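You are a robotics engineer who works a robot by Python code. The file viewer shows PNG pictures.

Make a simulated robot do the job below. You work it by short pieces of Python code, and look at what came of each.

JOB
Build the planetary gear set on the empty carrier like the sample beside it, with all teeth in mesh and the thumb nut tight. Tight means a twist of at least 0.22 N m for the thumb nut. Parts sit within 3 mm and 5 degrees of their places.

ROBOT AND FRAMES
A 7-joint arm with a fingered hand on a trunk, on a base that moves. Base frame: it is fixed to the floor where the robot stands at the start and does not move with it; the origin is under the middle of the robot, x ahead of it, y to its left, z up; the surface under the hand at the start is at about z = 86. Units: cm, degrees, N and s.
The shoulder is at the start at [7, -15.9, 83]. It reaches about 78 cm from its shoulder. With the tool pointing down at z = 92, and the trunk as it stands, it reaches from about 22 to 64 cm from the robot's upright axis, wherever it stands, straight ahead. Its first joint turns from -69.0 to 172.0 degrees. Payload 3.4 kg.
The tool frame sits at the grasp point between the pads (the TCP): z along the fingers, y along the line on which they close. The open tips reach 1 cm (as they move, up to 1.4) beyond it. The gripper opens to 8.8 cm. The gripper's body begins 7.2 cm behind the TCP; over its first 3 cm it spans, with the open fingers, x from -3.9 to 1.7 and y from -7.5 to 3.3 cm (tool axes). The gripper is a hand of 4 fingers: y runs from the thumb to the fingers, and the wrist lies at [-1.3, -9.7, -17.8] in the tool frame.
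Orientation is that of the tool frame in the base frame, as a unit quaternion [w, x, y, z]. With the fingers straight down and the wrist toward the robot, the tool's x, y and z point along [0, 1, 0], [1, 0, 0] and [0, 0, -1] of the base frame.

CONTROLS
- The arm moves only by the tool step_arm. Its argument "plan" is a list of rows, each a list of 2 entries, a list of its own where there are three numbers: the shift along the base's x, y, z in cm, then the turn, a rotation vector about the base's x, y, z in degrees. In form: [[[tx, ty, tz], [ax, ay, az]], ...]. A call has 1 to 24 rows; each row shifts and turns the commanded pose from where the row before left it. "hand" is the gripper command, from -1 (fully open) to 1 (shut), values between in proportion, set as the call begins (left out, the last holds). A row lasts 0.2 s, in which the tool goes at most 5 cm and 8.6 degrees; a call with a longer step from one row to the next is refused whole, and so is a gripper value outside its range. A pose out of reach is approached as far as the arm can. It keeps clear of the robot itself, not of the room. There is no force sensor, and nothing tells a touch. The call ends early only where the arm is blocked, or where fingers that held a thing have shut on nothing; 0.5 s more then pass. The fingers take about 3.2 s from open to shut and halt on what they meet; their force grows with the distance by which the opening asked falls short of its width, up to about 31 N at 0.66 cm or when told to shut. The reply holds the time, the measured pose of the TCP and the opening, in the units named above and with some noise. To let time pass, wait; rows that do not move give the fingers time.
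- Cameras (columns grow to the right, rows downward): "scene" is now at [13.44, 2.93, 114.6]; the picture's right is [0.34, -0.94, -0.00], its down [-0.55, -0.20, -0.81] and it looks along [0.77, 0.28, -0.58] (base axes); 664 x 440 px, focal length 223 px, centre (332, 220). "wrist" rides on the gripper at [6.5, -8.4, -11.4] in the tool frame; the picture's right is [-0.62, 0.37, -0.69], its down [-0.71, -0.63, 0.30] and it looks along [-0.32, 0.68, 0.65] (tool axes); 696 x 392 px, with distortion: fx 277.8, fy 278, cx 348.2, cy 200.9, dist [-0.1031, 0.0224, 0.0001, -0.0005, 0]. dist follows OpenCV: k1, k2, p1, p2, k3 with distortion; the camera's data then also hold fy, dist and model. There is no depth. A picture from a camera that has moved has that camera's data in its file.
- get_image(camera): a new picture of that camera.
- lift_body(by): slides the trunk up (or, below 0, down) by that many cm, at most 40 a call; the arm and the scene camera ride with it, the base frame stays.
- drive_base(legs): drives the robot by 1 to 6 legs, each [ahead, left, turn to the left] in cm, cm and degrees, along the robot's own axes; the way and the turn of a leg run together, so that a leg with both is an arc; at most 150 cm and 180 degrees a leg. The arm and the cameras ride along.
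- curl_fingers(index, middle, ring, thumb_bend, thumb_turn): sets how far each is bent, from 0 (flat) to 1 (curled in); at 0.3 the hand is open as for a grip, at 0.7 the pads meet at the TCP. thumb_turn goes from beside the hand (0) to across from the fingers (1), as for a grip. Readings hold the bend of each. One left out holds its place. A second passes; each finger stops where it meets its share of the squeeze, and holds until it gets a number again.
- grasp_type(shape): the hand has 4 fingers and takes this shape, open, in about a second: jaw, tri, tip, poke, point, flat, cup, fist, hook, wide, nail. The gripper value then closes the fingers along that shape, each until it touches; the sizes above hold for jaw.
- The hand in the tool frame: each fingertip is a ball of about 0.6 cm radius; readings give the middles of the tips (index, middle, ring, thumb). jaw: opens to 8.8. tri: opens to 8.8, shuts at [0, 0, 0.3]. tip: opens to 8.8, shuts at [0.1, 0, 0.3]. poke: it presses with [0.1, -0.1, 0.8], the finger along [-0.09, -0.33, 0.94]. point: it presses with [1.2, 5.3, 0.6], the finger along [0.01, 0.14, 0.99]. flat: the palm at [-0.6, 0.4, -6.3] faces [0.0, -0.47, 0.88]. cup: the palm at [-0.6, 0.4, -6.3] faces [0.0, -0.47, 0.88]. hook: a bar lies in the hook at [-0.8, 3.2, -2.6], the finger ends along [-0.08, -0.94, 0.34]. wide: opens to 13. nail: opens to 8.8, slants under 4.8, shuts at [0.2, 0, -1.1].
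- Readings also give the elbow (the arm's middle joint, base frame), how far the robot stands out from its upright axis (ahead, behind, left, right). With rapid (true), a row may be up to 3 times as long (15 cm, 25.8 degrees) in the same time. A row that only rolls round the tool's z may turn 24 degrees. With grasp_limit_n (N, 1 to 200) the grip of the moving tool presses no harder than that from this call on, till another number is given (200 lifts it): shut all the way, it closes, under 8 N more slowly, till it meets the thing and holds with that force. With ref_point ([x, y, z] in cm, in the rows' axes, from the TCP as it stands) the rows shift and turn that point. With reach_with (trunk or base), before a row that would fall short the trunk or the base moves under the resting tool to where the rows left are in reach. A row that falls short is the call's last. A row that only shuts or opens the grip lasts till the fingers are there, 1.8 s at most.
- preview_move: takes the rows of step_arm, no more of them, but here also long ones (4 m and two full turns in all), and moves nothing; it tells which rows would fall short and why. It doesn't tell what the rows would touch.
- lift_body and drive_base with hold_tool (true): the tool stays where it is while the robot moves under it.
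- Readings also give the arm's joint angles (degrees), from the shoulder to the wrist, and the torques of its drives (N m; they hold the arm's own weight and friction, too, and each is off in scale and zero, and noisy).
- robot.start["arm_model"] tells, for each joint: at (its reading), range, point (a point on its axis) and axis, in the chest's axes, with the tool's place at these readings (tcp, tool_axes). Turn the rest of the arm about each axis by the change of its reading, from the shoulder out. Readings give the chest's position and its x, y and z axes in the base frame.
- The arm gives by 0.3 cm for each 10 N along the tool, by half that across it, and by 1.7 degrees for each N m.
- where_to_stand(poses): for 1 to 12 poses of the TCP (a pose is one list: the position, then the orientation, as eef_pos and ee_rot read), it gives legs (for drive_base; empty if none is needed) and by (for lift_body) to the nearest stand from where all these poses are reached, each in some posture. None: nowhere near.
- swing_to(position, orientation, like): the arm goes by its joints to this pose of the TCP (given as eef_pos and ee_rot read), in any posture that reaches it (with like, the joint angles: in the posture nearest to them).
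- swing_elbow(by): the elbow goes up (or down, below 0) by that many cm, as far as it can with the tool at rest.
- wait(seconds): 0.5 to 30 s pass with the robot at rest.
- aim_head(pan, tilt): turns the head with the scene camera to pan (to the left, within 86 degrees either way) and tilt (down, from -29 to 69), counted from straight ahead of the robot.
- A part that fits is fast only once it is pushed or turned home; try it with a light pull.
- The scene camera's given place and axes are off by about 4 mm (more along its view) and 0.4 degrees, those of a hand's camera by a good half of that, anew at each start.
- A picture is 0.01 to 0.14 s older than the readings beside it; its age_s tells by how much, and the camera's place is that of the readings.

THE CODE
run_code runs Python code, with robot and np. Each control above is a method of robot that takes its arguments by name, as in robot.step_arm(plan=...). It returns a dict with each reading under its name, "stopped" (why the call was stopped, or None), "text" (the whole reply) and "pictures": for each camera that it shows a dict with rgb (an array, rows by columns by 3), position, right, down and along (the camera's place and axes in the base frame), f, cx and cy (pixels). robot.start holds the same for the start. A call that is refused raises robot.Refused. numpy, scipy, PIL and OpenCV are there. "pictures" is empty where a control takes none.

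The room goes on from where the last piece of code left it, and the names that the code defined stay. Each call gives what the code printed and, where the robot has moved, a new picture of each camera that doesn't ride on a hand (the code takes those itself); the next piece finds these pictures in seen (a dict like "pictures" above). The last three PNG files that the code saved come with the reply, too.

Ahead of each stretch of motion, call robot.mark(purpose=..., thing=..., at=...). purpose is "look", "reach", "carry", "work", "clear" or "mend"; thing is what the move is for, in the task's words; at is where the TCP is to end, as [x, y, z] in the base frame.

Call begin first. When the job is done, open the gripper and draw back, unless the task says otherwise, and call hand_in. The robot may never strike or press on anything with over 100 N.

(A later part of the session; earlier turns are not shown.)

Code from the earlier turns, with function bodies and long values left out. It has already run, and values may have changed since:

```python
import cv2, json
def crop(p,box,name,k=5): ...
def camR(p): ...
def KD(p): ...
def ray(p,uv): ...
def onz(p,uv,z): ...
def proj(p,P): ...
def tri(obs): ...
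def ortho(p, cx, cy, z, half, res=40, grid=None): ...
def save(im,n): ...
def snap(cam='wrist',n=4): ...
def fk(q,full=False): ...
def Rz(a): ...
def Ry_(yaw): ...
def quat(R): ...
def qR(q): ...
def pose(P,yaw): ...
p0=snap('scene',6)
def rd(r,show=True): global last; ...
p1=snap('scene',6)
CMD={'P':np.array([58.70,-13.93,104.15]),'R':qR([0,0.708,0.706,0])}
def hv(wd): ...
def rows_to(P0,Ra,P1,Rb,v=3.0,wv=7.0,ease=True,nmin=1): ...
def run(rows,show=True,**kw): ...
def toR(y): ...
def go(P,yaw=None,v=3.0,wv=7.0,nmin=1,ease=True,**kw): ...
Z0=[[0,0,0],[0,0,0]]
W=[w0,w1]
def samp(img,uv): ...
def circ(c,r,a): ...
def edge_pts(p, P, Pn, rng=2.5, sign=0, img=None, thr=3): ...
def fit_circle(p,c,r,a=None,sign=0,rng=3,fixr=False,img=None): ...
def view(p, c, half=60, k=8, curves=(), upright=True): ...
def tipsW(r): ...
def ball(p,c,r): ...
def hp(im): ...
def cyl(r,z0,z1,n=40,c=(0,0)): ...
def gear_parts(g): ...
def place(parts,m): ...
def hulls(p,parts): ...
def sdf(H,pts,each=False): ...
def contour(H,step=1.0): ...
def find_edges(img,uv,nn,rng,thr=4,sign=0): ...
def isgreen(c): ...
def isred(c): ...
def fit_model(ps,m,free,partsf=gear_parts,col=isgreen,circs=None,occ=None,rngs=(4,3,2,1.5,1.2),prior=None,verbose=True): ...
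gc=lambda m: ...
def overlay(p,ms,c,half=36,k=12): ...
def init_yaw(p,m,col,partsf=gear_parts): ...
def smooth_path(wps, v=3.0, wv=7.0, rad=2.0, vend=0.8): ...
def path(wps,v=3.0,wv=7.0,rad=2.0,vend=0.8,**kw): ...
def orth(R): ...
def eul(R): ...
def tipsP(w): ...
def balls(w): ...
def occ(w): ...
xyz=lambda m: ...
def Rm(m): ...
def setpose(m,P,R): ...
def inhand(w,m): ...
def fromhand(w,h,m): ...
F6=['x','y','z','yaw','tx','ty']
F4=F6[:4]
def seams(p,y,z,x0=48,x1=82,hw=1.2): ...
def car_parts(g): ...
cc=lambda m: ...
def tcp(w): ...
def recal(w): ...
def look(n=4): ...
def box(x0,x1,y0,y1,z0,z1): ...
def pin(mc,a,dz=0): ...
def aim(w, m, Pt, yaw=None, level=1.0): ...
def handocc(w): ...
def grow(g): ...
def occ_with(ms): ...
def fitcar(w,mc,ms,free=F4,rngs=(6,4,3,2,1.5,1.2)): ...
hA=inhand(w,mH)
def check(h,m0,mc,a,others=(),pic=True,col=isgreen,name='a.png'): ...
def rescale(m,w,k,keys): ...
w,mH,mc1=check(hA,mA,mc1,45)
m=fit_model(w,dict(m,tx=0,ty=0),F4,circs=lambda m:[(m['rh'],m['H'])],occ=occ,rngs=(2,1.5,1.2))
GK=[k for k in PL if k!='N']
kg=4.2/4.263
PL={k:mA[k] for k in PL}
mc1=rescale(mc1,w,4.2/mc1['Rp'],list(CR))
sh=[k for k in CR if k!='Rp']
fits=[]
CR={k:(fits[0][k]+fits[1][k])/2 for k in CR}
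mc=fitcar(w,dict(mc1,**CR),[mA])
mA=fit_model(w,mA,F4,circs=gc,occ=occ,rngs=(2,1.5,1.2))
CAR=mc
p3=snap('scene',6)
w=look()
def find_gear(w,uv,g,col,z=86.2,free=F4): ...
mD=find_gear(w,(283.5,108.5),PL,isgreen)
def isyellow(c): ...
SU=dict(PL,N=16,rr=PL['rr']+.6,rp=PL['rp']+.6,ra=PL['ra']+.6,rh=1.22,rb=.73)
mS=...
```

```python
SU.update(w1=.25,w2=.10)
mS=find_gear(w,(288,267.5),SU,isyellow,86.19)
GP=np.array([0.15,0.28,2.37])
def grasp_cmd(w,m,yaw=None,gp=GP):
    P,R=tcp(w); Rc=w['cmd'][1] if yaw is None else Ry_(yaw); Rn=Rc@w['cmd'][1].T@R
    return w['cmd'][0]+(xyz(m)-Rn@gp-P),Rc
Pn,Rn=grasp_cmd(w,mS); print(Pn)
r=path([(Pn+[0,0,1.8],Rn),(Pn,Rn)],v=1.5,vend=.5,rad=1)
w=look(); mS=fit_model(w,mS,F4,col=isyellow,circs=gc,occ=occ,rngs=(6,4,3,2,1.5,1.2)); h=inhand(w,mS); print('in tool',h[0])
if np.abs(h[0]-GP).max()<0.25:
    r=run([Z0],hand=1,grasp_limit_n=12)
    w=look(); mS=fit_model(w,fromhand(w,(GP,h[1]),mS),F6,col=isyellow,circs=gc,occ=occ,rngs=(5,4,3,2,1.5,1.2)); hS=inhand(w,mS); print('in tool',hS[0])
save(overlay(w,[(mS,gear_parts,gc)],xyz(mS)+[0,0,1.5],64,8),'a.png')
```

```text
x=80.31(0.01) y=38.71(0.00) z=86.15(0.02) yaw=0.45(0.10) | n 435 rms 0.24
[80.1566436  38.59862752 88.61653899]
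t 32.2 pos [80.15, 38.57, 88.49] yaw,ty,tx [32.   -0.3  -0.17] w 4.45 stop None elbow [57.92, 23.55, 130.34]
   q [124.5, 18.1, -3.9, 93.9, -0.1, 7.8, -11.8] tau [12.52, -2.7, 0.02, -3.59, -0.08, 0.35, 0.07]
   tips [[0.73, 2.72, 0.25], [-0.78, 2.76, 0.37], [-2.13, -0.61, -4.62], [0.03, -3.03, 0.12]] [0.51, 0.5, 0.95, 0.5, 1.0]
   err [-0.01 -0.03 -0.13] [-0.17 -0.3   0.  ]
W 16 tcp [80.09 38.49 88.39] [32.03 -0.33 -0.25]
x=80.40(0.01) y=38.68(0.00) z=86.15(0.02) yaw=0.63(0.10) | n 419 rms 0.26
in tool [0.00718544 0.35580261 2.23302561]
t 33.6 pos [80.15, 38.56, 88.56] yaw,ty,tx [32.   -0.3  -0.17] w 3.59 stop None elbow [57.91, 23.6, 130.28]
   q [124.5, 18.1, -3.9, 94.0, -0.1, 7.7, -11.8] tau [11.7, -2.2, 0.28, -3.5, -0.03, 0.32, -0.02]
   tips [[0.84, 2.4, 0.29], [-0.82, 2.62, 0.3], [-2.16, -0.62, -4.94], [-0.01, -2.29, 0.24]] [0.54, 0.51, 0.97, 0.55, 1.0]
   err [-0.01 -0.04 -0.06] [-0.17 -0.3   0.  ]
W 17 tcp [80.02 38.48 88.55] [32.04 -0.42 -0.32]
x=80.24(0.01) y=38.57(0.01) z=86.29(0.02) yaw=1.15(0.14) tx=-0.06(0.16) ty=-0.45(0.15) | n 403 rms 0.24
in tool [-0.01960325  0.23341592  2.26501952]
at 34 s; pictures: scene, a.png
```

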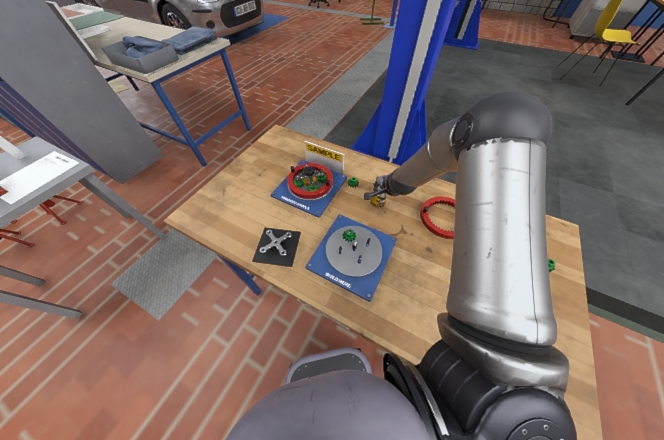

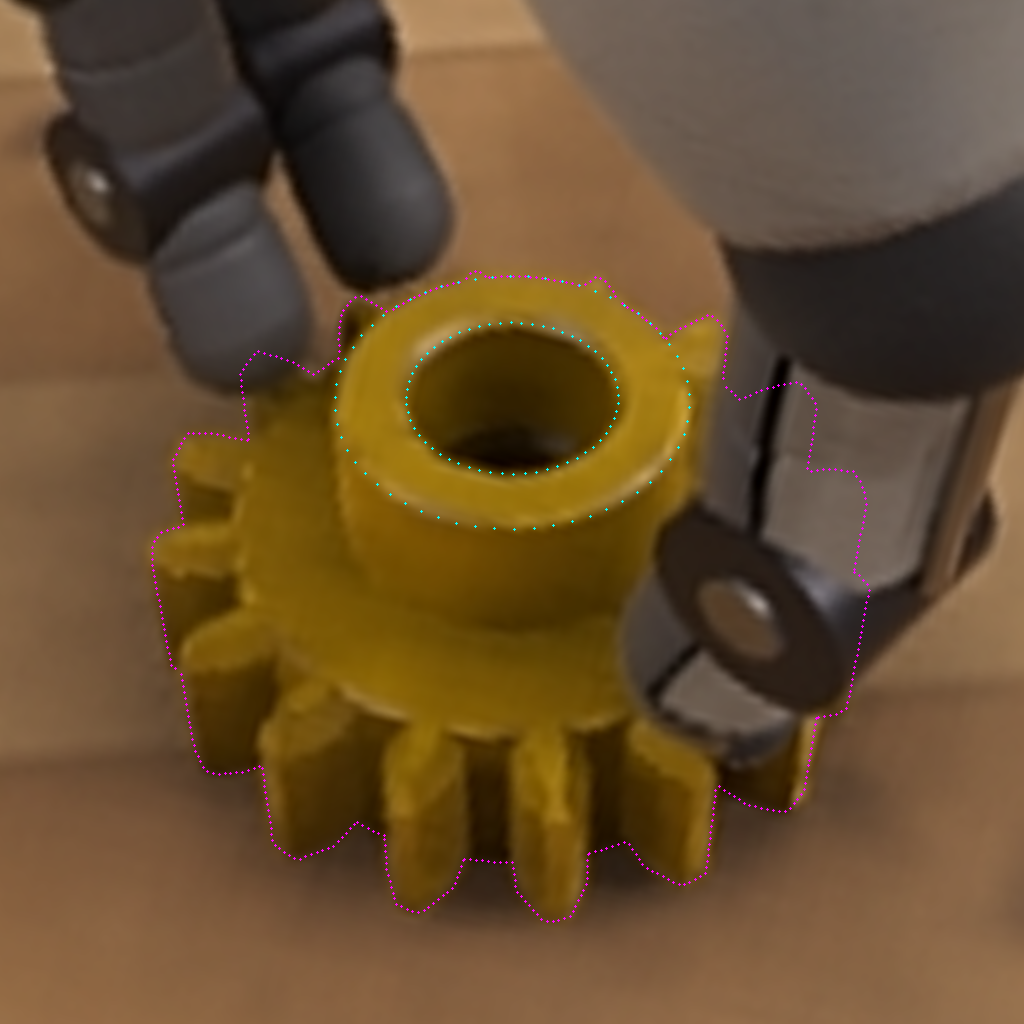

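```python
r=run([[[0.07,-0.1,0.25],[0,0,0]],Z0,Z0,Z0,Z0,Z0],hand=1,grasp_limit_n=12)
w=look(); mS=fit_model(w,fromhand(w,(GP,hS[1]),mS),F6,col=isyellow,circs=gc,occ=occ,rngs=(5,4,3,2,1.5,1.2)); hS=inhand(w,mS); print('in tool',hS[0])
save(overlay(w,[(mS,gear_parts,gc)],xyz(mS)+[0,0,1.5],64,8),'a.png')
```

```text
STOPPED time: 34.6
eef_pos: [80.21, 38.58, 88.66]
ee_rot: [0.003, 0.485, 0.875, 0.0]
width: 2.65
shape: tri
bend: [0.59, 0.6, 0.99, 0.6, 1.0]
fingertips: [[0.61, 1.8, 0.33], [-0.86, 1.79, 0.16], [-2.04, -0.47, -5.23], [-0.06, -1.28, 0.08]]
joint angles: [124.8, 18.2, -4.0, 93.9, -0.2, 7.4, -11.9]
joint torques: [12.52, -1.76, 0.22, -4.44, -0.09, 0.43, 0.06]
elbow: [57.91, 23.63, 130.46]
joints allow a turn about the tool's z of: [40.0, -100.0]
trunk travel left (down, up): [-80.0, 4.0]
robot x, y, heading: [19.01, 22.72, 39.8]
stands out: [62.2, 25.7, 26.2, 32.1]
chest position: [18.95, 22.89, 117.73]
chest axes: [[0.7689, 0.6393, -0.0009], [-0.6393, 0.7689, 0.0013], [0.0015, -0.0004, 1.0]]
head pan, tilt: [-11.9, 54.9]
stopped in row 4: the held thing left the tool; the commanded pose is now the measured one
t 34.6 pos [80.21, 38.58, 88.66] yaw,ty,tx [32.   -0.3  -0.17] w 2.65 stop stopped in row 4: the held thing left the tool; the commanded pose is now the measured one elbow [57.91, 23.63, 130.46]
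   q [124.8, 18.2, -4.0, 93.9, -0.2, 7.4, -11.9] tau [12.52, -1.76, 0.22, -4.44, -0.09, 0.43, 0.06]
   tips [[0.61, 1.8, 0.33], [-0.86, 1.79, 0.16], [-2.04, -0.47, -5.23], [-0.06, -1.28, 0.08]] [0.59, 0.6, 0.99, 0.6, 1.0]
   err [-0.02  0.08 -0.21] [-0.17 -0.3   0.  ]
W 18 tcp [80.17 38.43 88.66] [31.98 -0.32 -0.26]
x=80.58(0.02) y=38.76(0.01) z=86.28(0.02) yaw=-0.45(0.18) tx=-0.71(0.21) ty=0.06(0.19) | n 371 rms 0.28
in tool [0.07932251 0.52033634 2.39026174]
at 35 s; pictures: scene, a.png
```

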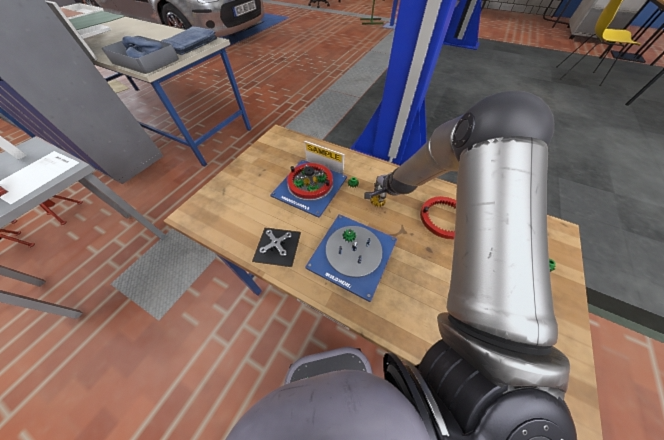

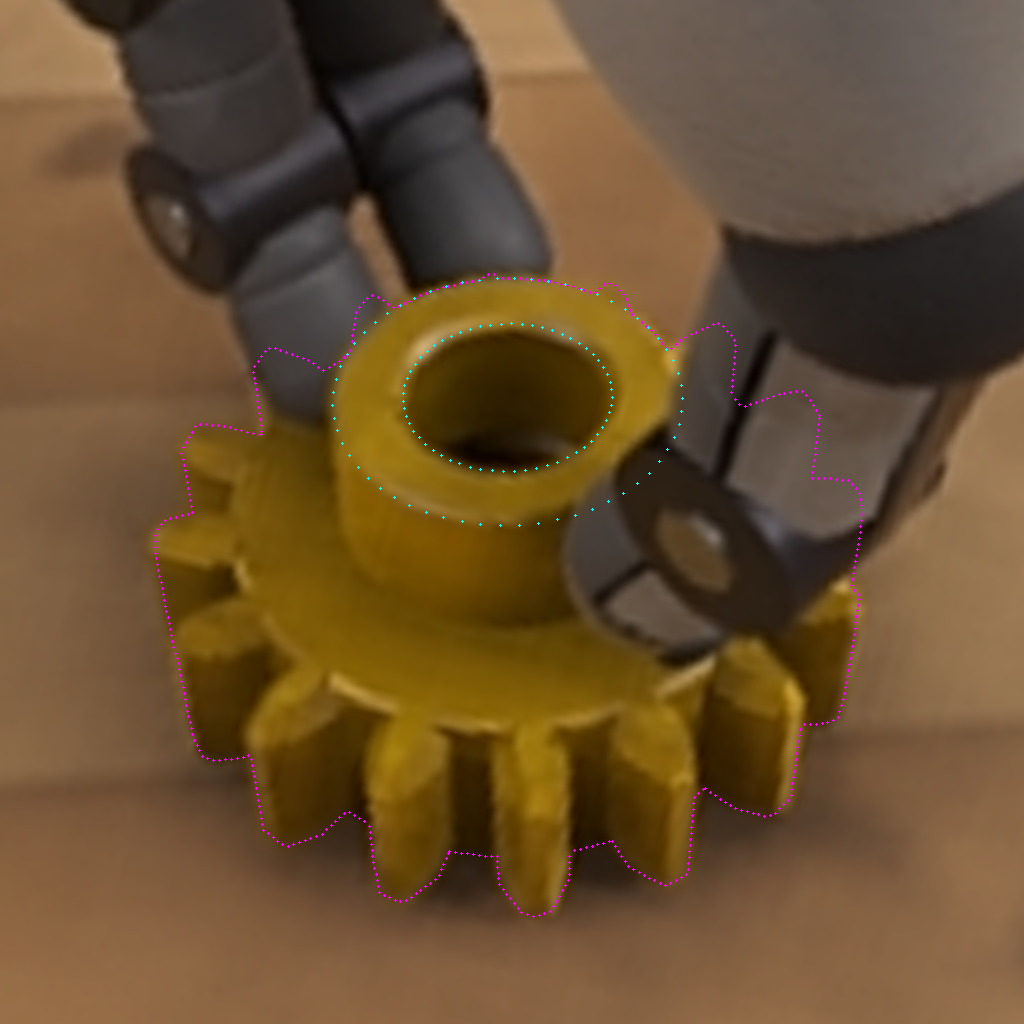

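```python
def sync(): CMD['P']=np.array(last['eef_pos']);CMD['R']=qR(last['ee_rot'])
_run=run
def run(rows,show=True,**kw):
    r=_run(rows,show,**kw)
    if r['stopped']: sync()
    return r
sync()
r=run([Z0],hand=1,grasp_limit_n=12)
w=look(); mS=fit_model(w,fromhand(w,hS,mS),F6,col=isyellow,circs=gc,occ=occ,rngs=(5,4,3,2,1.5,1.2)); hS=inhand(w,mS); print('in tool',hS[0])
def wrap(a,p): return (a+p/2)%p-p/2
def sun_for(yp,a): return a+22.5*(0.5-(yp-a-180)/30)
def planet_for(ys,a): return a+180+30*(0.5-(ys-a)/22.5)
def near_yaw(w,m,target,toolyaw):
    y=m['yaw']+toolyaw-eul(tcp(w)[1])[0]; return y+wrap(target-y,360/m['N'])
ys=near_yaw(w,mS,sun_for(mA['yaw'],45),88)
Pn,Rn=aim(w,mS,xyz(CAR)+[0,0,5.3],ys); print(Pn,eul(Rn))
rows=smooth_path([(CMD['P']+[0,0,3],None),([74,38.4,96.8],45),(Pn+[0,0,.8],Rn),(Pn,Rn)],v=3.5,vend=.9,rad=2.5)
t=robot.preview_move(plan=rows)['text'];print(t)
if last['width']>1.5 and t.startswith('every'):
    robot.mark(purpose='carry',thing='sun gear',at=(Pn-[0,0,5.3]).tolist())
    r=run(rows)
    w,mS,mc=check(hS,mS,CAR,None,[mA],col=isyellow); print('phase err',wrap(mS['yaw']-ys,22.5))
```

```text
t 35.4 pos [80.22, 38.57, 88.68] yaw,ty,tx [32.1  -0.3  -0.17] w 2.06 stop None elbow [57.91, 23.63, 130.46]
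   q [124.8, 18.2, -4.0, 93.9, -0.2, 7.5, -11.9] tau [11.98, -2.05, 0.21, -3.51, -0.04, 0.34, 0.02]
   tips [[0.73, 1.75, 0.27], [-0.77, 1.61, 0.22], [-2.05, -0.41, -5.52], [-0.05, -1.29, 0.19]] [0.6, 0.62, 1.0, 0.62, 1.0]
   err [ 0.01 -0.01  0.02] [-0.   0.   0.1]
W 19 tcp [80.17 38.42 88.69] [31.96 -0.36 -0.22]
x=80.55(0.02) y=38.78(0.01) z=86.22(0.02) yaw=0.23(0.19) tx=-0.20(0.22) ty=-0.23(0.19) | n 346 rms 0.29
in tool [0.12220267 0.50457713 2.46979992]
[59.18923037 37.78679239 95.9142733 ] [ 8.451e+01 -2.000e-02  7.000e-02]
every row is in reach
fingertips at the last pose, as now bent (base frame): [[58.7, 39.5, 95.7], [60.2, 39.3, 95.8], [61.3, 37.1, 101.5], [59.1, 36.5, 95.8]]
t 39.2 pos [59.19, 37.87, 95.8] yaw,ty,tx [ 8.45e+01 -1.10e-01 -1.00e-02] w 1.93 stop None elbow [54.74, 9.84, 136.37]
   q [153.9, 38.0, 0.9, 132.0, -29.6, -0.7, -38.3] tau [7.35, -3.48, 2.92, -2.69, -0.02, 0.23, 0.07]
   tips [[0.73, 1.75, 0.27], [-0.77, 1.61, 0.22], [-2.05, -0.41, -5.52], [0.09, -1.29, 0.19]] [0.6, 0.62, 1.0, 0.63, 1.0]
   err [ 0.    0.08 -0.11] [-0.08 -0.1  -0.01]
W 20 tcp [59.27 37.73 95.84] [ 8.452e+01 -9.000e-02 -6.000e-02]
x=59.20(0.01) y=38.30(0.01) z=93.31(0.02) yaw=51.67(0.17) tx=0.63(0.22) ty=-0.76(0.18) | n 351 rms 0.25
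x=59.01(0.00) y=38.14(0.00) z=88.20(0.01) yaw=0.06(0.05) | n 752 rms 0.25
gear-pin [0.187 0.163 5.115] slip [0.01 0.06 0.06]
phase err -1.0727391183692347
at 39 s; pictures: scene, a.png
```

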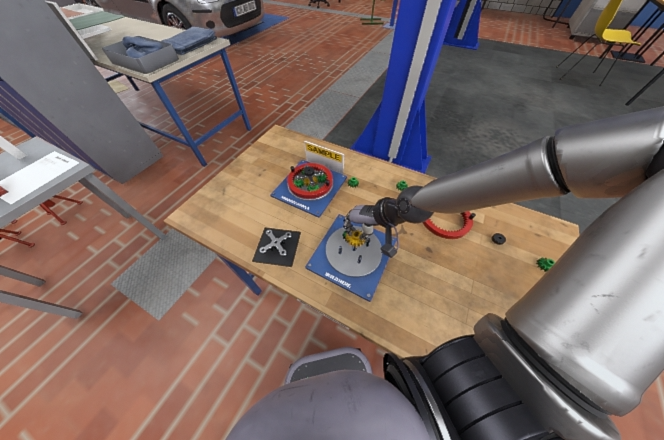

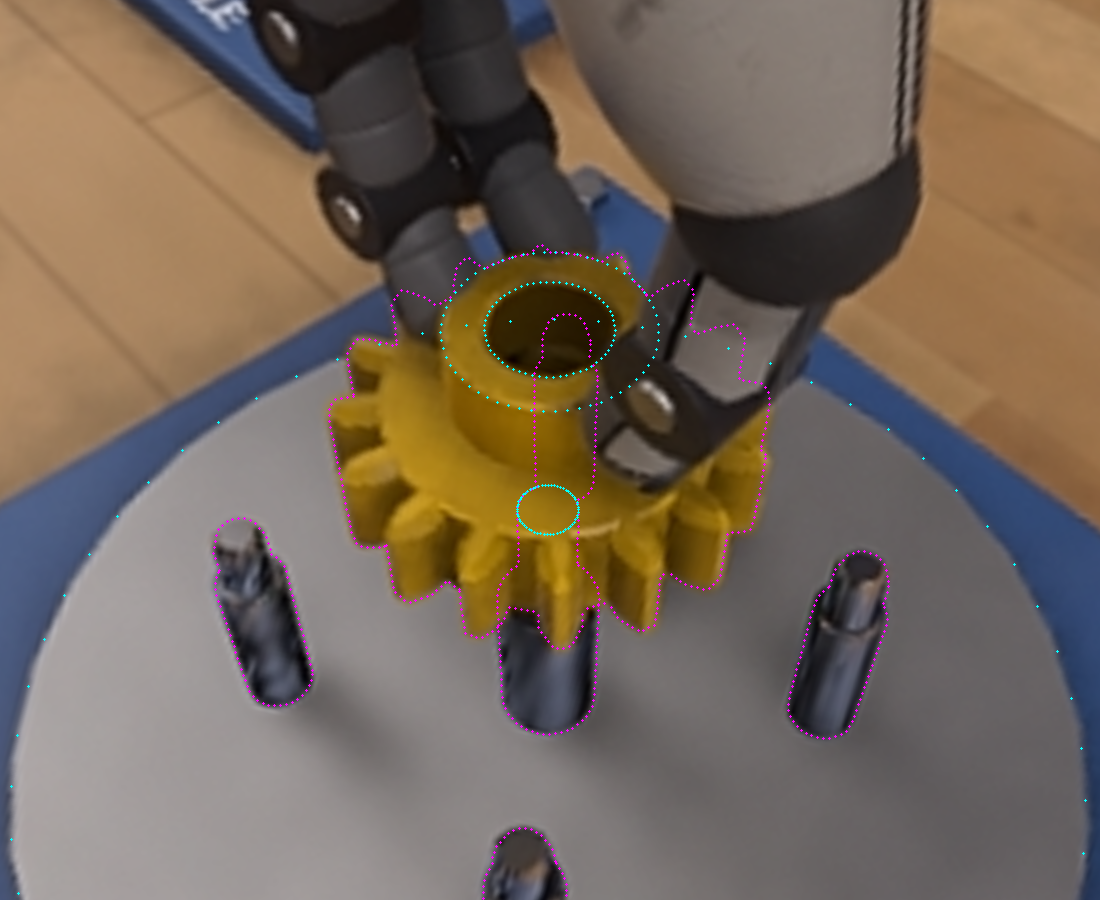

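```python
hS=inhand(w,mS)
Pn,Rn=aim(w,mS,xyz(mc)+[0.02,0.02,3.0],ys,level=0.6)
r=path([(Pn+[0,0,1.7],Rn),(Pn,Rn)],v=0.8,vend=.4,rad=.4)
w,mS,mc=check(hS,mS,mc,None,[mA],col=isyellow); print('phase err',wrap(mS['yaw']-ys,22.5))
```

```text
t 40.5 pos [59.08, 37.55, 93.85] yaw,ty,tx [85.64  0.35 -0.22] w 1.93 stop None elbow [56.24, 10.2, 135.09]
   q [149.3, 39.1, 1.6, 131.2, -31.0, 1.2, -39.7] tau [7.99, -4.18, 2.49, -1.94, -0.09, 0.46, -0.05]
   tips [[0.73, 1.75, 0.27], [-0.77, 1.61, 0.22], [-2.05, -0.41, -5.52], [0.09, -1.29, 0.19]] [0.6, 0.62, 1.0, 0.63, 1.0]
   err [ 0.03 -0.11  0.05] [ 0.1  -0.07  0.06]
W 21 tcp [59.09 37.63 93.86] [85.42  0.28 -0.22]
x=58.99(0.01) y=38.18(0.01) z=91.34(0.02) yaw=52.43(0.16) tx=0.44(0.21) ty=-0.51(0.17) | n 360 rms 0.26
x=59.01(0.00) y=38.14(0.00) z=88.29(0.01) yaw=-0.41(0.06) | n 693 rms 0.31
gear-pin [-0.026  0.045  3.058] slip [ 0.   -0.01 -0.01]
phase err -0.3079239536544094
at 41 s; pictures: scene, a.png
```

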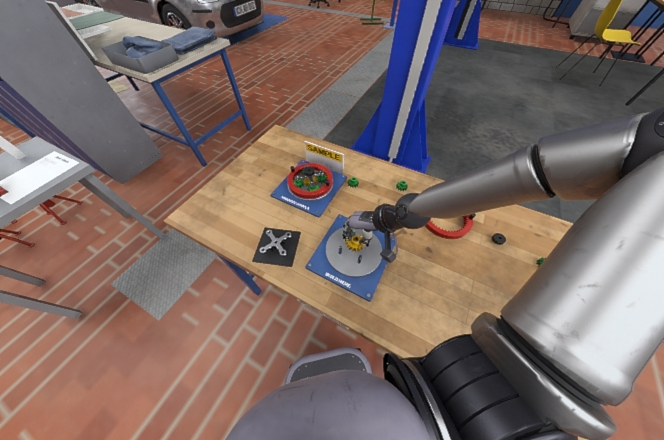

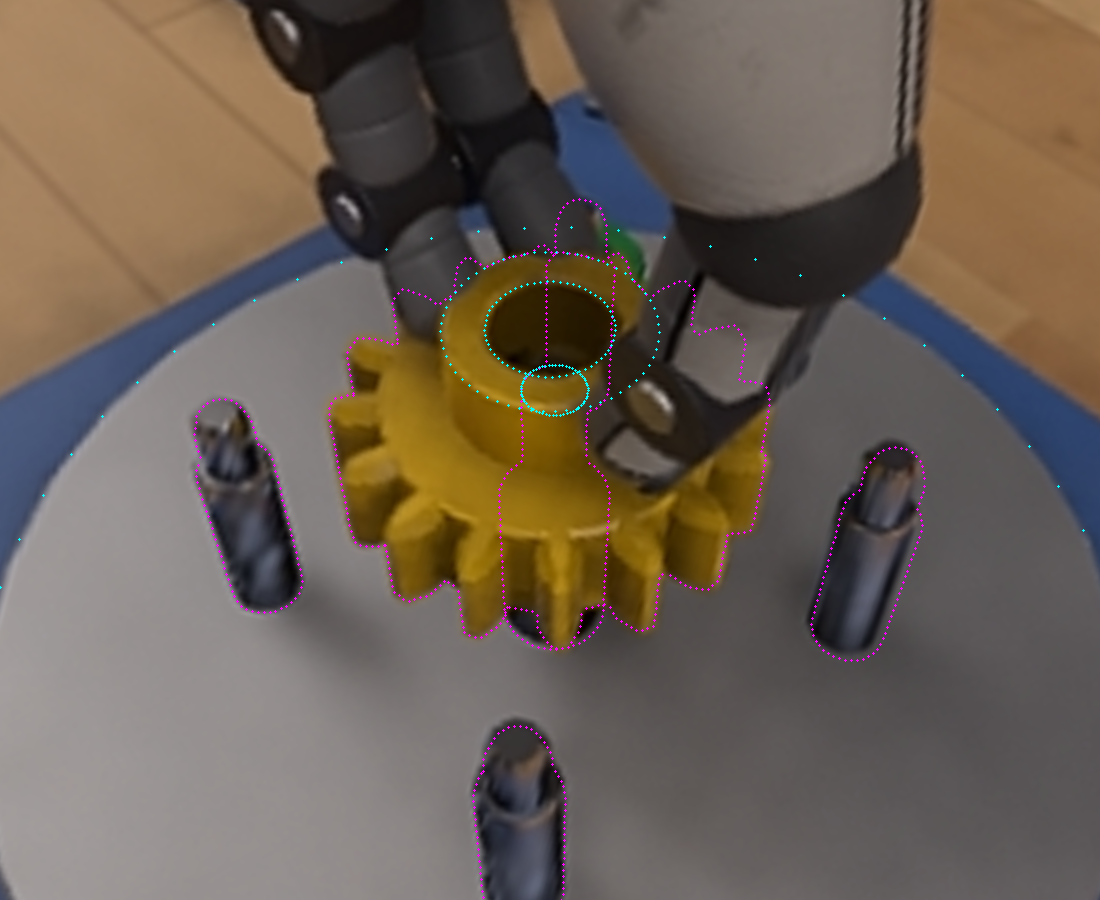

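```python
def fit_model(ps,m,free,partsf=gear_parts,col=isgreen,circs=None,occ=None,rngs=(4,3,2,1.5,1.2),prior=None,verbose=True):
    m=dict(m); m0=dict(m)
    if isinstance(ps,dict): ps=[ps]
    Os=[occ(p) if occ else None for p in ps]
    for rng in rngs:
        E=[];EC=[];fs=0.35 if rng<1.6 else rng/3
        for p,O in zip(ps,Os):
            img=p['rgb'].astype(float)
            uv,nn=contour(hulls(p,place(partsf(m),m))); e,ok=find_edges(img,uv,nn,rng)
            if col: ok&=col(samp(img,e-1.5*nn))&~col(samp(img,e+2*nn))
            if O: ok&=(sdf(O,e)>0)&(sdf(O,uv)>0)
            E.append(e[ok]); ec=[]
            for cdef in (circs(m) if circs else []):
                uv,nn=contour(hulls(p,place([cpts(cdef)],m))); e,ok=find_edges(img,uv,nn,rng)
                if O: ok&=(sdf(O,e)>0)&(sdf(O,uv)>0)
                ec.append(e[ok])
            EC.append(ec)
        def f(x):
            mm=dict(m); mm.update(zip(free,x)); P=place(partsf(mm),mm); res=[]
            for p,e,ec in zip(ps,E,EC):
                res.append(sdf(hulls(p,P),e))
                for cdef,e2 in zip(circs(mm) if circs else [],ec): res.append(sdf(hulls(p,place([cpts(cdef)],mm)),e2))
            r=np.concatenate(res); r=np.sign(r)*fs*np.sqrt(np.log1p((r/fs)**2))
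            if prior: r=np.r_[r,[(mm[k]-m0[k])/sg*0.5 for k,sg in prior.items()]]
            return r
        x0=np.array([m[k] for k in free],float)
        sc=np.array([10. if k in('yaw','tx','ty') else 1. for k in free])
        x=x0.copy()
        for it in range(6):
            f0=f(x); J=np.array([(f(x+np.eye(len(x))[i]*sc[i]*1e-3)-f0)/(sc[i]*1e-3) for i in range(len(x))]).T
            dx=-np.linalg.solve(J.T@J+np.diag(1/sc**2),J.T@f0); al=1
            while al>0.05 and (f(x+al*dx)**2).sum()>(f0**2).sum(): al/=2
            x=x+al*dx
            if np.abs(al*dx/sc).max()<1e-3: break
        m.update(zip(free,map(float,x)))
    sd=np.sqrt(np.diag(np.linalg.pinv(J.T@J)))*0.5; f0=f(x)
    if verbose: print(' '.join('%s=%.2f(%.2f)'%(k,m[k],d) for k,d in zip(free,sd)),'| n',len(f0),'rms %.2f'%np.sqrt(np.mean(f0**2)))
    m['_n']=len(f0); m['_rms']=float(np.sqrt(np.mean(f0**2))); m['_E']=E
    return m
def cpts(c): return cyl(c[0],c[1],c[1],60,c[2] if len(c)>2 else (0,0))[:60]
mc=fitcar(w,CAR,[mS,mA]); mS=fit_model(w,mS,F6,col=isyellow,circs=gc,occ=occ); print(xyz(mS)-xyz(mc))
_=fitcar(w,mc,[mS,mA],F6,(2,1.5,1.2))
save(overlay(w,[(mc,car_parts,cc),(mS,gear_parts,gc)],xyz(mS)+[0,0,.5],(110,90),5),'a.png')
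```

```text
x=59.03(0.00) y=38.15(0.00) z=88.28(0.01) yaw=-0.36(0.06) | n 723 rms 0.34
x=58.99(0.01) y=38.19(0.01) z=91.34(0.02) yaw=52.46(0.16) tx=0.44(0.21) ty=-0.49(0.17) | n 359 rms 0.25
[-0.0407923   0.04101211  3.05904111]
x=59.04(0.00) y=38.14(0.00) z=88.23(0.01) yaw=-0.50(0.07) tx=0.69(0.07) ty=-0.39(0.07) | n 684 rms 0.28
at 41 s; pictures: a.png
```

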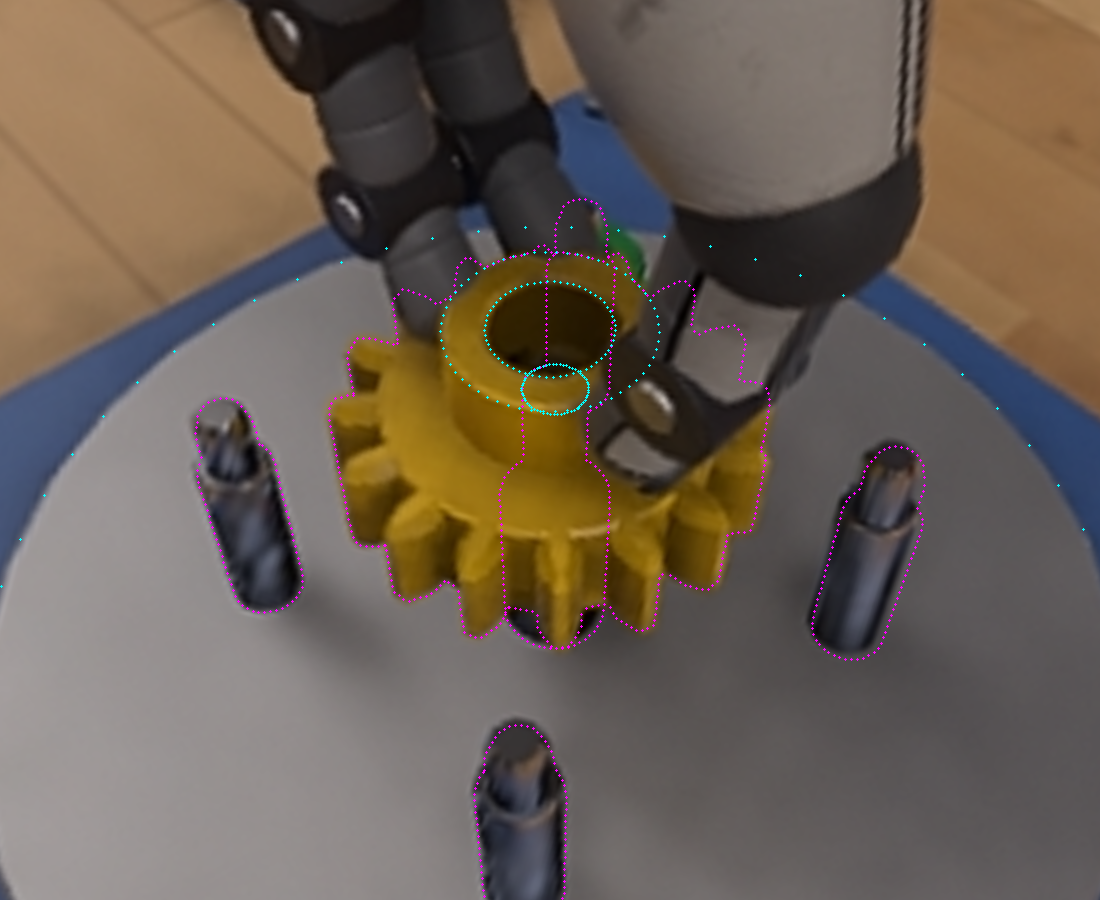

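```python
import inspect
def fit_model(ps,m,free,partsf=gear_parts,col=isgreen,circs=None,occ=None,rngs=(4,3,2,1.5,1.2),prior=None,verbose=True,dark=False):
    m=dict(m); m0=dict(m)
    if isinstance(ps,dict): ps=[ps]
    Os=[occ(p) if occ else None for p in ps]
    for rng in rngs:
        E=[];EC=[];fs=0.35 if rng<1.6 else rng/3
        for p,O in zip(ps,Os):
            img=p['rgb'].astype(float)
            uv,nn=contour(hulls(p,place(partsf(m),m)))
            e,ok=find_edges(img@[.3,.59,.11],uv,nn,rng,3,1) if dark else find_edges(img,uv,nn,rng)
            if col: ok&=col(samp(img,e-1.5*nn))&~col(samp(img,e+2*nn))
            if O: ok&=(sdf(O,e)>0)&(sdf(O,uv)>0)
            E.append(e[ok]); ec=[]
            for cdef in (circs(m) if circs else []):
                uv,nn=contour(hulls(p,place([cpts(cdef)],m)),2.0 if cdef[0]>5 else 1.0); e,ok=find_edges(img,uv,nn,rng)
                if O: ok&=(sdf(O,e)>0)&(sdf(O,uv)>0)
                ec.append(e[ok])
            EC.append(ec)
        def f(x):
            mm=dict(m); mm.update(zip(free,x)); P=place(partsf(mm),mm); res=[]
            for p,e,ec in zip(ps,E,EC):
                res.append(sdf(hulls(p,P),e))
                for cdef,e2 in zip(circs(mm) if circs else [],ec): res.append(sdf(hulls(p,place([cpts(cdef)],mm)),e2))
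            r=np.concatenate(res); r=np.sign(r)*fs*np.sqrt(np.log1p((r/fs)**2))
            if prior: r=np.r_[r,[(mm[k]-m0[k])/sg*0.5 for k,sg in prior.items()]]
            return r
        x=np.array([m[k] for k in free],float)
        sc=np.array([10. if k in('yaw','tx','ty') else 1. for k in free])
        for it in range(8):
            f0=f(x); J=np.array([(f(x+np.eye(len(x))[i]*sc[i]*1e-3)-f0)/(sc[i]*1e-3) for i in range(len(x))]).T
            dx=-np.linalg.solve(J.T@J+np.diag(1/sc**2),J.T@f0); al=1
            while al>0.05 and (f(x+al*dx)**2).sum()>(f0**2).sum(): al/=2
            x=x+al*dx
            if np.abs(al*dx/sc).max()<1e-3: break
        m.update(zip(free,map(float,x)))
    sd=np.sqrt(np.diag(np.linalg.pinv(J.T@J)))*0.5; f0=f(x)
    if verbose: print(' '.join('%s=%.2f(%.2f)'%(k,m[k],d) for k,d in zip(free,sd)),'| n',len(f0),'rms %.2f'%np.sqrt(np.mean(f0**2)))
    m['_n']=len(f0); m['_rms']=float(np.sqrt(np.mean(f0**2))); m['_E']=E; m['_EC']=EC
    return m
def fitcar(w,mc,ms,free=F4,rngs=(6,4,3,2,1.5,1.2)): return fit_model(w,mc,free,partsf=car_parts,col=None,circs=cc,occ=occ_with(ms),rngs=rngs,dark=True)
mc=fitcar(w,CAR,[mS,mA]); print(xyz(mS)-xyz(mc))
m6=fitcar(w,mc,[mS,mA],F6,(4,3,2,1.5,1.2));print(xyz(mS)-xyz(m6))
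q=view(w,xyz(mc)+[0,0,2],(150,120),4)
for e in [mc['_E'][0]]+mc['_EC'][0]:
    if len(e):
        for u in proj(q,w['position']+20*ray(w,e)): cv2.circle(q['rgb'],(int(u[0]),int(u[1])),1,(0,255,0),-1)
save(q['rgb'],'b.png')
save(overlay(w,[(m6,car_parts,cc),(mS,gear_parts,gc)],xyz(mS)+[0,0,.5],(110,90),5),'a.png')
```

```text
x=59.07(0.00) y=38.24(0.00) z=88.23(0.01) yaw=-0.02(0.05) | n 508 rms 0.23
[-0.0810923  -0.05427804  3.11206923]
x=59.07(0.00) y=38.24(0.00) z=88.24(0.01) yaw=-0.01(0.05) tx=-0.22(0.06) ty=-0.14(0.06) | n 516 rms 0.22
[-0.07986315 -0.05100384  3.10225737]
at 41 s; pictures: b.png, a.png
```

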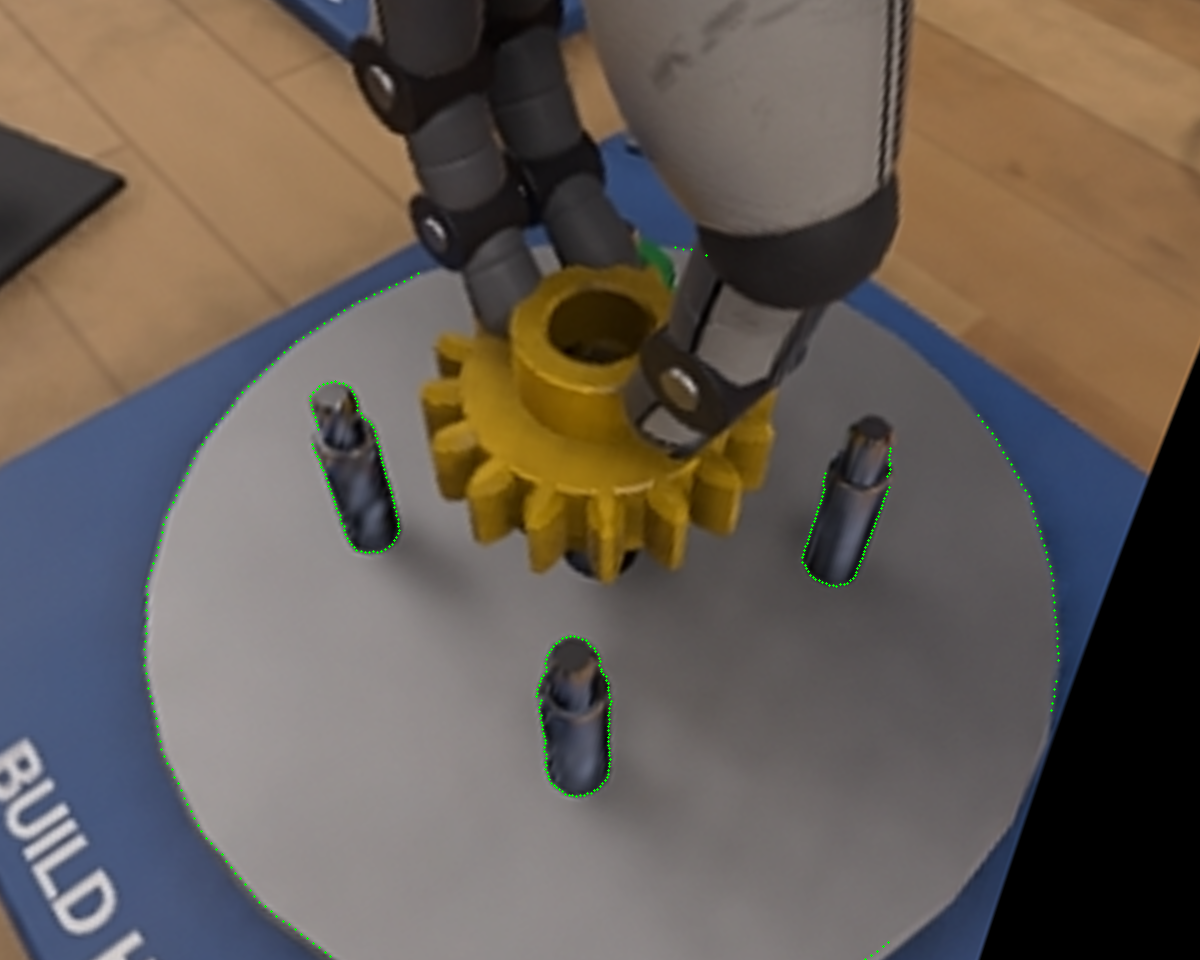

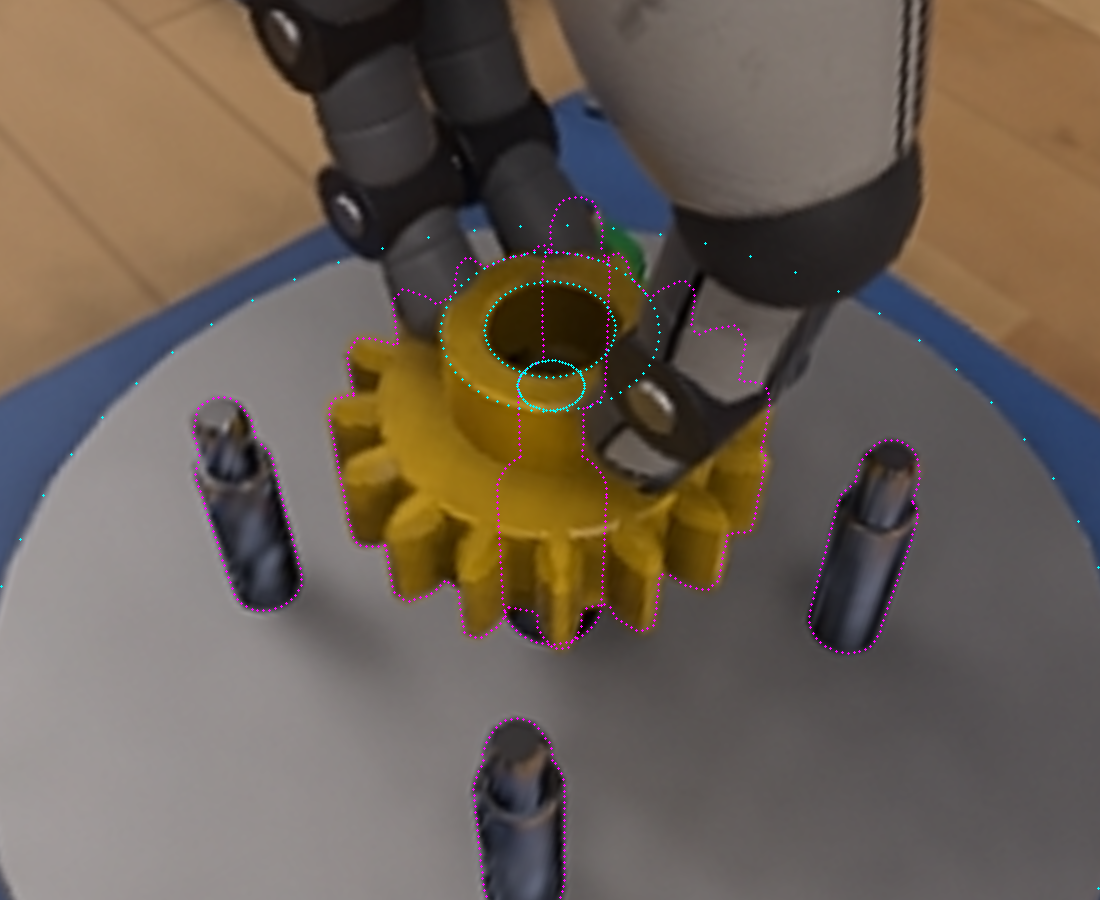

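```python
P=CMD['P']+[0.09,0.07,0]
r=path([(P-[0,0,.3],None),(P-[0,0,2.15],None)],v=0.5,vend=.3,rad=.2)
w,mS,mc=check(hS,mS,mc,None,[mA],col=isyellow); print('phase err',wrap(mS['yaw']-ys,22.5))
```

```text
t 42.1 pos [59.14, 37.75, 91.73] yaw,ty,tx [85.64  0.35 -0.22] w 1.93 stop None elbow [57.02, 11.28, 133.66]
   q [144.1, 39.3, 2.7, 129.6, -31.9, 4.1, -40.5] tau [8.38, -3.02, 2.71, -2.71, -0.14, 0.62, -0.04]
   tips [[0.73, 1.75, 0.27], [-0.71, 1.66, 0.17], [-2.05, -0.41, -5.52], [0.01, -1.33, 0.17]] [0.6, 0.62, 1.0, 0.63, 1.0]
   err [-0.    0.02  0.08] [ 0.1  -0.07  0.06]
W 22 tcp [59.11 37.56 91.8 ] [85.46  0.31 -0.3 ]
x=58.88(0.01) y=38.06(0.01) z=89.34(0.02) yaw=53.54(0.16) tx=-0.26(0.21) ty=2.11(0.18) | n 328 rms 0.24
x=58.95(0.00) y=38.08(0.00) z=88.19(0.01) yaw=0.08(0.05) | n 501 rms 0.25
gear-pin [-0.07  -0.028  1.148] slip [ 0.13 -0.07 -0.07]
phase err 0.8004230254772224
at 42 s; pictures: scene, a.png
```

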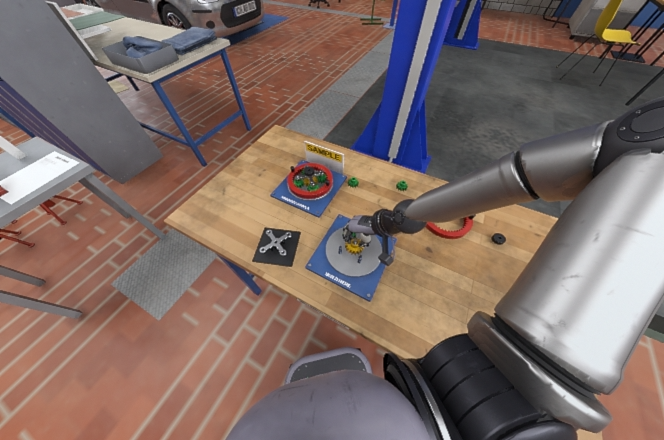

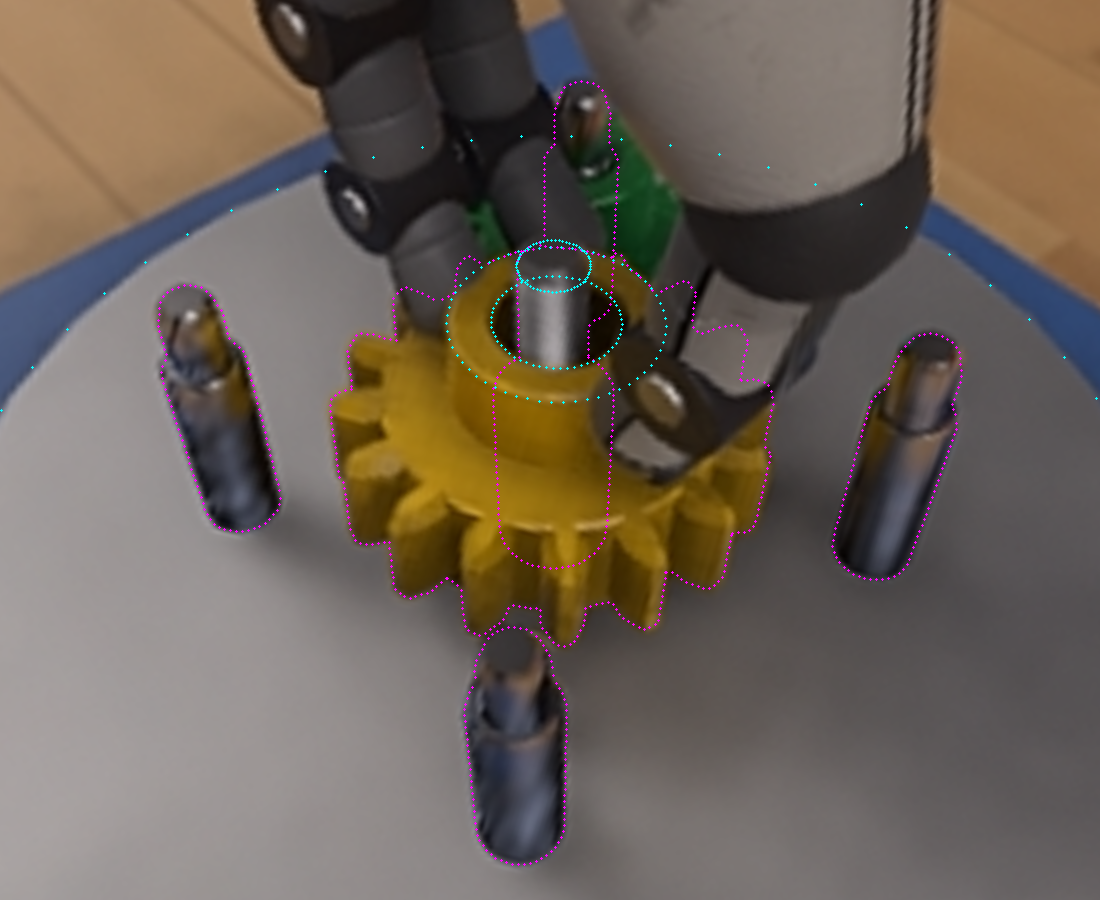

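```python
P=CMD['P']+[-0.08,-0.02,0]
r=path([(P-[0,0,.3],None),(P-[0,0,1.05],None)],v=0.4,vend=.3,rad=.2)
w,mS,mc=check(hS,mS,mc,None,[mA],col=isyellow); print('phase err',wrap(mS['yaw']-ys,22.5))
```

```text
t 43.2 pos [59.08, 37.82, 90.72] yaw,ty,tx [85.64  0.35 -0.22] w 1.93 stop None elbow [57.75, 12.03, 132.99]
   q [141.4, 39.2, 3.3, 128.9, -32.2, 5.8, -40.9] tau [8.05, -2.56, 2.53, -2.14, -0.2, 0.68, -0.02]
   tips [[0.73, 1.75, 0.27], [-0.71, 1.66, 0.17], [-2.05, -0.41, -5.52], [0.01, -1.33, 0.17]] [0.6, 0.62, 1.0, 0.63, 1.0]
   err [0.02 0.11 0.12] [ 0.1  -0.07  0.06]
W 23 tcp [59.1  37.63 90.74] [85.47  0.42 -0.25]
x=58.98(0.01) y=38.14(0.01) z=88.28(0.02) yaw=53.95(0.16) tx=0.13(0.21) ty=-0.49(0.17) | n 297 rms 0.25
x=59.00(0.00) y=38.14(0.00) z=88.21(0.01) yaw=0.05(0.05) | n 472 rms 0.23
gear-pin [-0.014  0.     0.066] slip [ 0.01 -0.05 -0.08]
phase err 1.2086116208034525
at 43 s; pictures: scene, a.png
```

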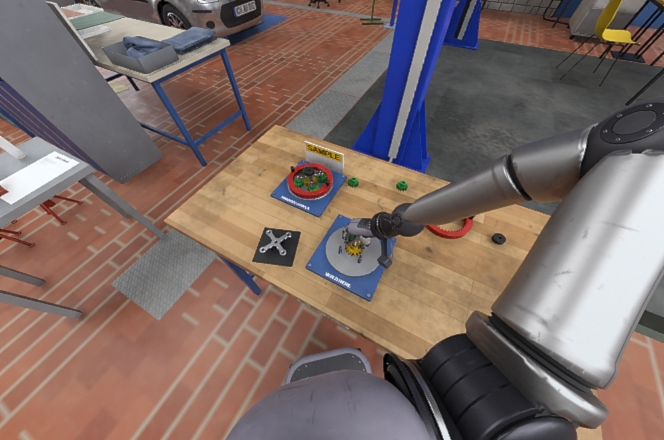

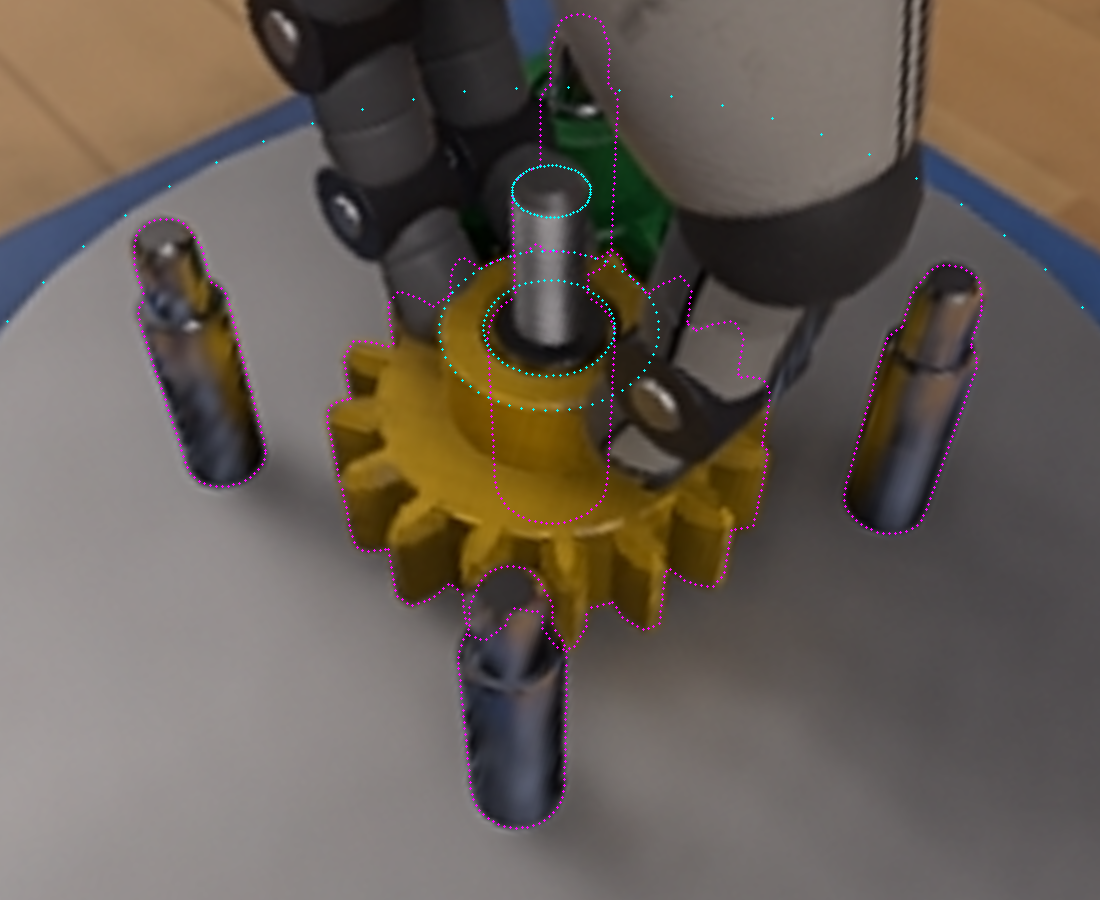

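```python
robot.mark(purpose='clear',thing='sun gear',at=(CMD['P']+[0,0,5]).tolist())
r=run([Z0],hand=hv(3.7))
w,mS,mc=check(hS,mS,mc,None,[mA],col=isyellow,pic=False)
GP=np.array([0.15,0.32,2.47])
def hover(m,yaw,dz=3.4): return xyz(m)-Ry_(yaw)@GP+[0,0,dz]
Ph=hover(mD,30)
rows=smooth_path([(CMD['P']+[0,0,5.2],None),(Ph+[-2,-1,3],30),(Ph,30)],v=4,vend=1.0,rad=2.2)
t=robot.preview_move(plan=rows+[[[0,0,-3.4],[0,0,0]]])['text'];print(t)
if t.startswith('every'):
    robot.mark(purpose='reach',thing='second planet gear',at=(Ph-[0,0,3.4]).tolist())
    r=run(rows)
    w=look(); mD=fit_model(w,mD,F4,circs=gc,occ=handocc,rngs=(6,4,3,2,1.5,1.2)); print(inhand(w,mD)[0])
    save(overlay(w,[(mD,gear_parts,gc)],xyz(mD)+[0,0,1.5],(110,90),5),'a.png')
```

```text
t 44.5 pos [59.14, 37.76, 90.66] yaw,ty,tx [85.53  0.35 -0.22] w 3.62 stop None elbow [57.7, 11.82, 132.8]
   q [141.3, 39.2, 3.3, 129.0, -32.2, 6.0, -40.9] tau [8.19, -3.72, 2.07, -1.84, -0.06, 0.26, -0.02]
   tips [[0.82, 2.4, 0.29], [-0.69, 2.39, 0.26], [-2.16, -0.57, -4.77], [-0.03, -2.52, 0.15]] [0.53, 0.54, 0.96, 0.52, 1.0]
   err [0.08 0.05 0.06] [ 0.1  -0.07 -0.05]
W 24 tcp [59.2  37.7  90.66] [85.45  0.41 -0.22]
x=59.07(0.01) y=38.19(0.01) z=88.30(0.02) yaw=53.81(0.12) tx=0.18(0.16) ty=-0.48(0.15) | n 339 rms 0.26
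x=59.03(0.00) y=38.09(0.00) z=88.29(0.01) yaw=-0.49(0.05) | n 400 rms 0.31
gear-pin [0.04  0.1   0.011] slip [ 0.02 -0.08 -0.17]
every row is in reach
fingertips at the last pose, as now bent (base frame): [[85.4, 51.3, 88.4], [86.2, 50.0, 88.4], [84.3, 47.3, 93.5], [81.6, 48.1, 88.5]]
t 47.7 pos [83.77, 49.52, 92.06] yaw,ty,tx [ 3.016e+01  2.000e-02 -2.600e-01] w 3.64 stop None elbow [54.94, 31.33, 127.02]
   q [115.3, 1.7, -7.1, 66.8, 6.7, -11.8, 0.6] tau [14.23, 0.26, -1.22, -4.7, -0.07, 0.55, 0.01]
   tips [[0.82, 2.4, 0.29], [-0.69, 2.39, 0.26], [-2.11, -0.61, -4.73], [-0.03, -2.52, 0.15]] [0.53, 0.53, 0.95, 0.52, 1.0]
   err [0.03 0.06 0.06] [-0.26  0.02  0.16]
W 25 tcp [83.65 49.45 92.07] [30.04 -0.1  -0.17]
x=83.99(0.02) y=49.80(0.00) z=86.18(0.03) yaw=22.91(0.17) | n 311 rms 0.23
[0.15241346 0.47379936 5.89688495]
at 48 s; pictures: scene, a.png
```

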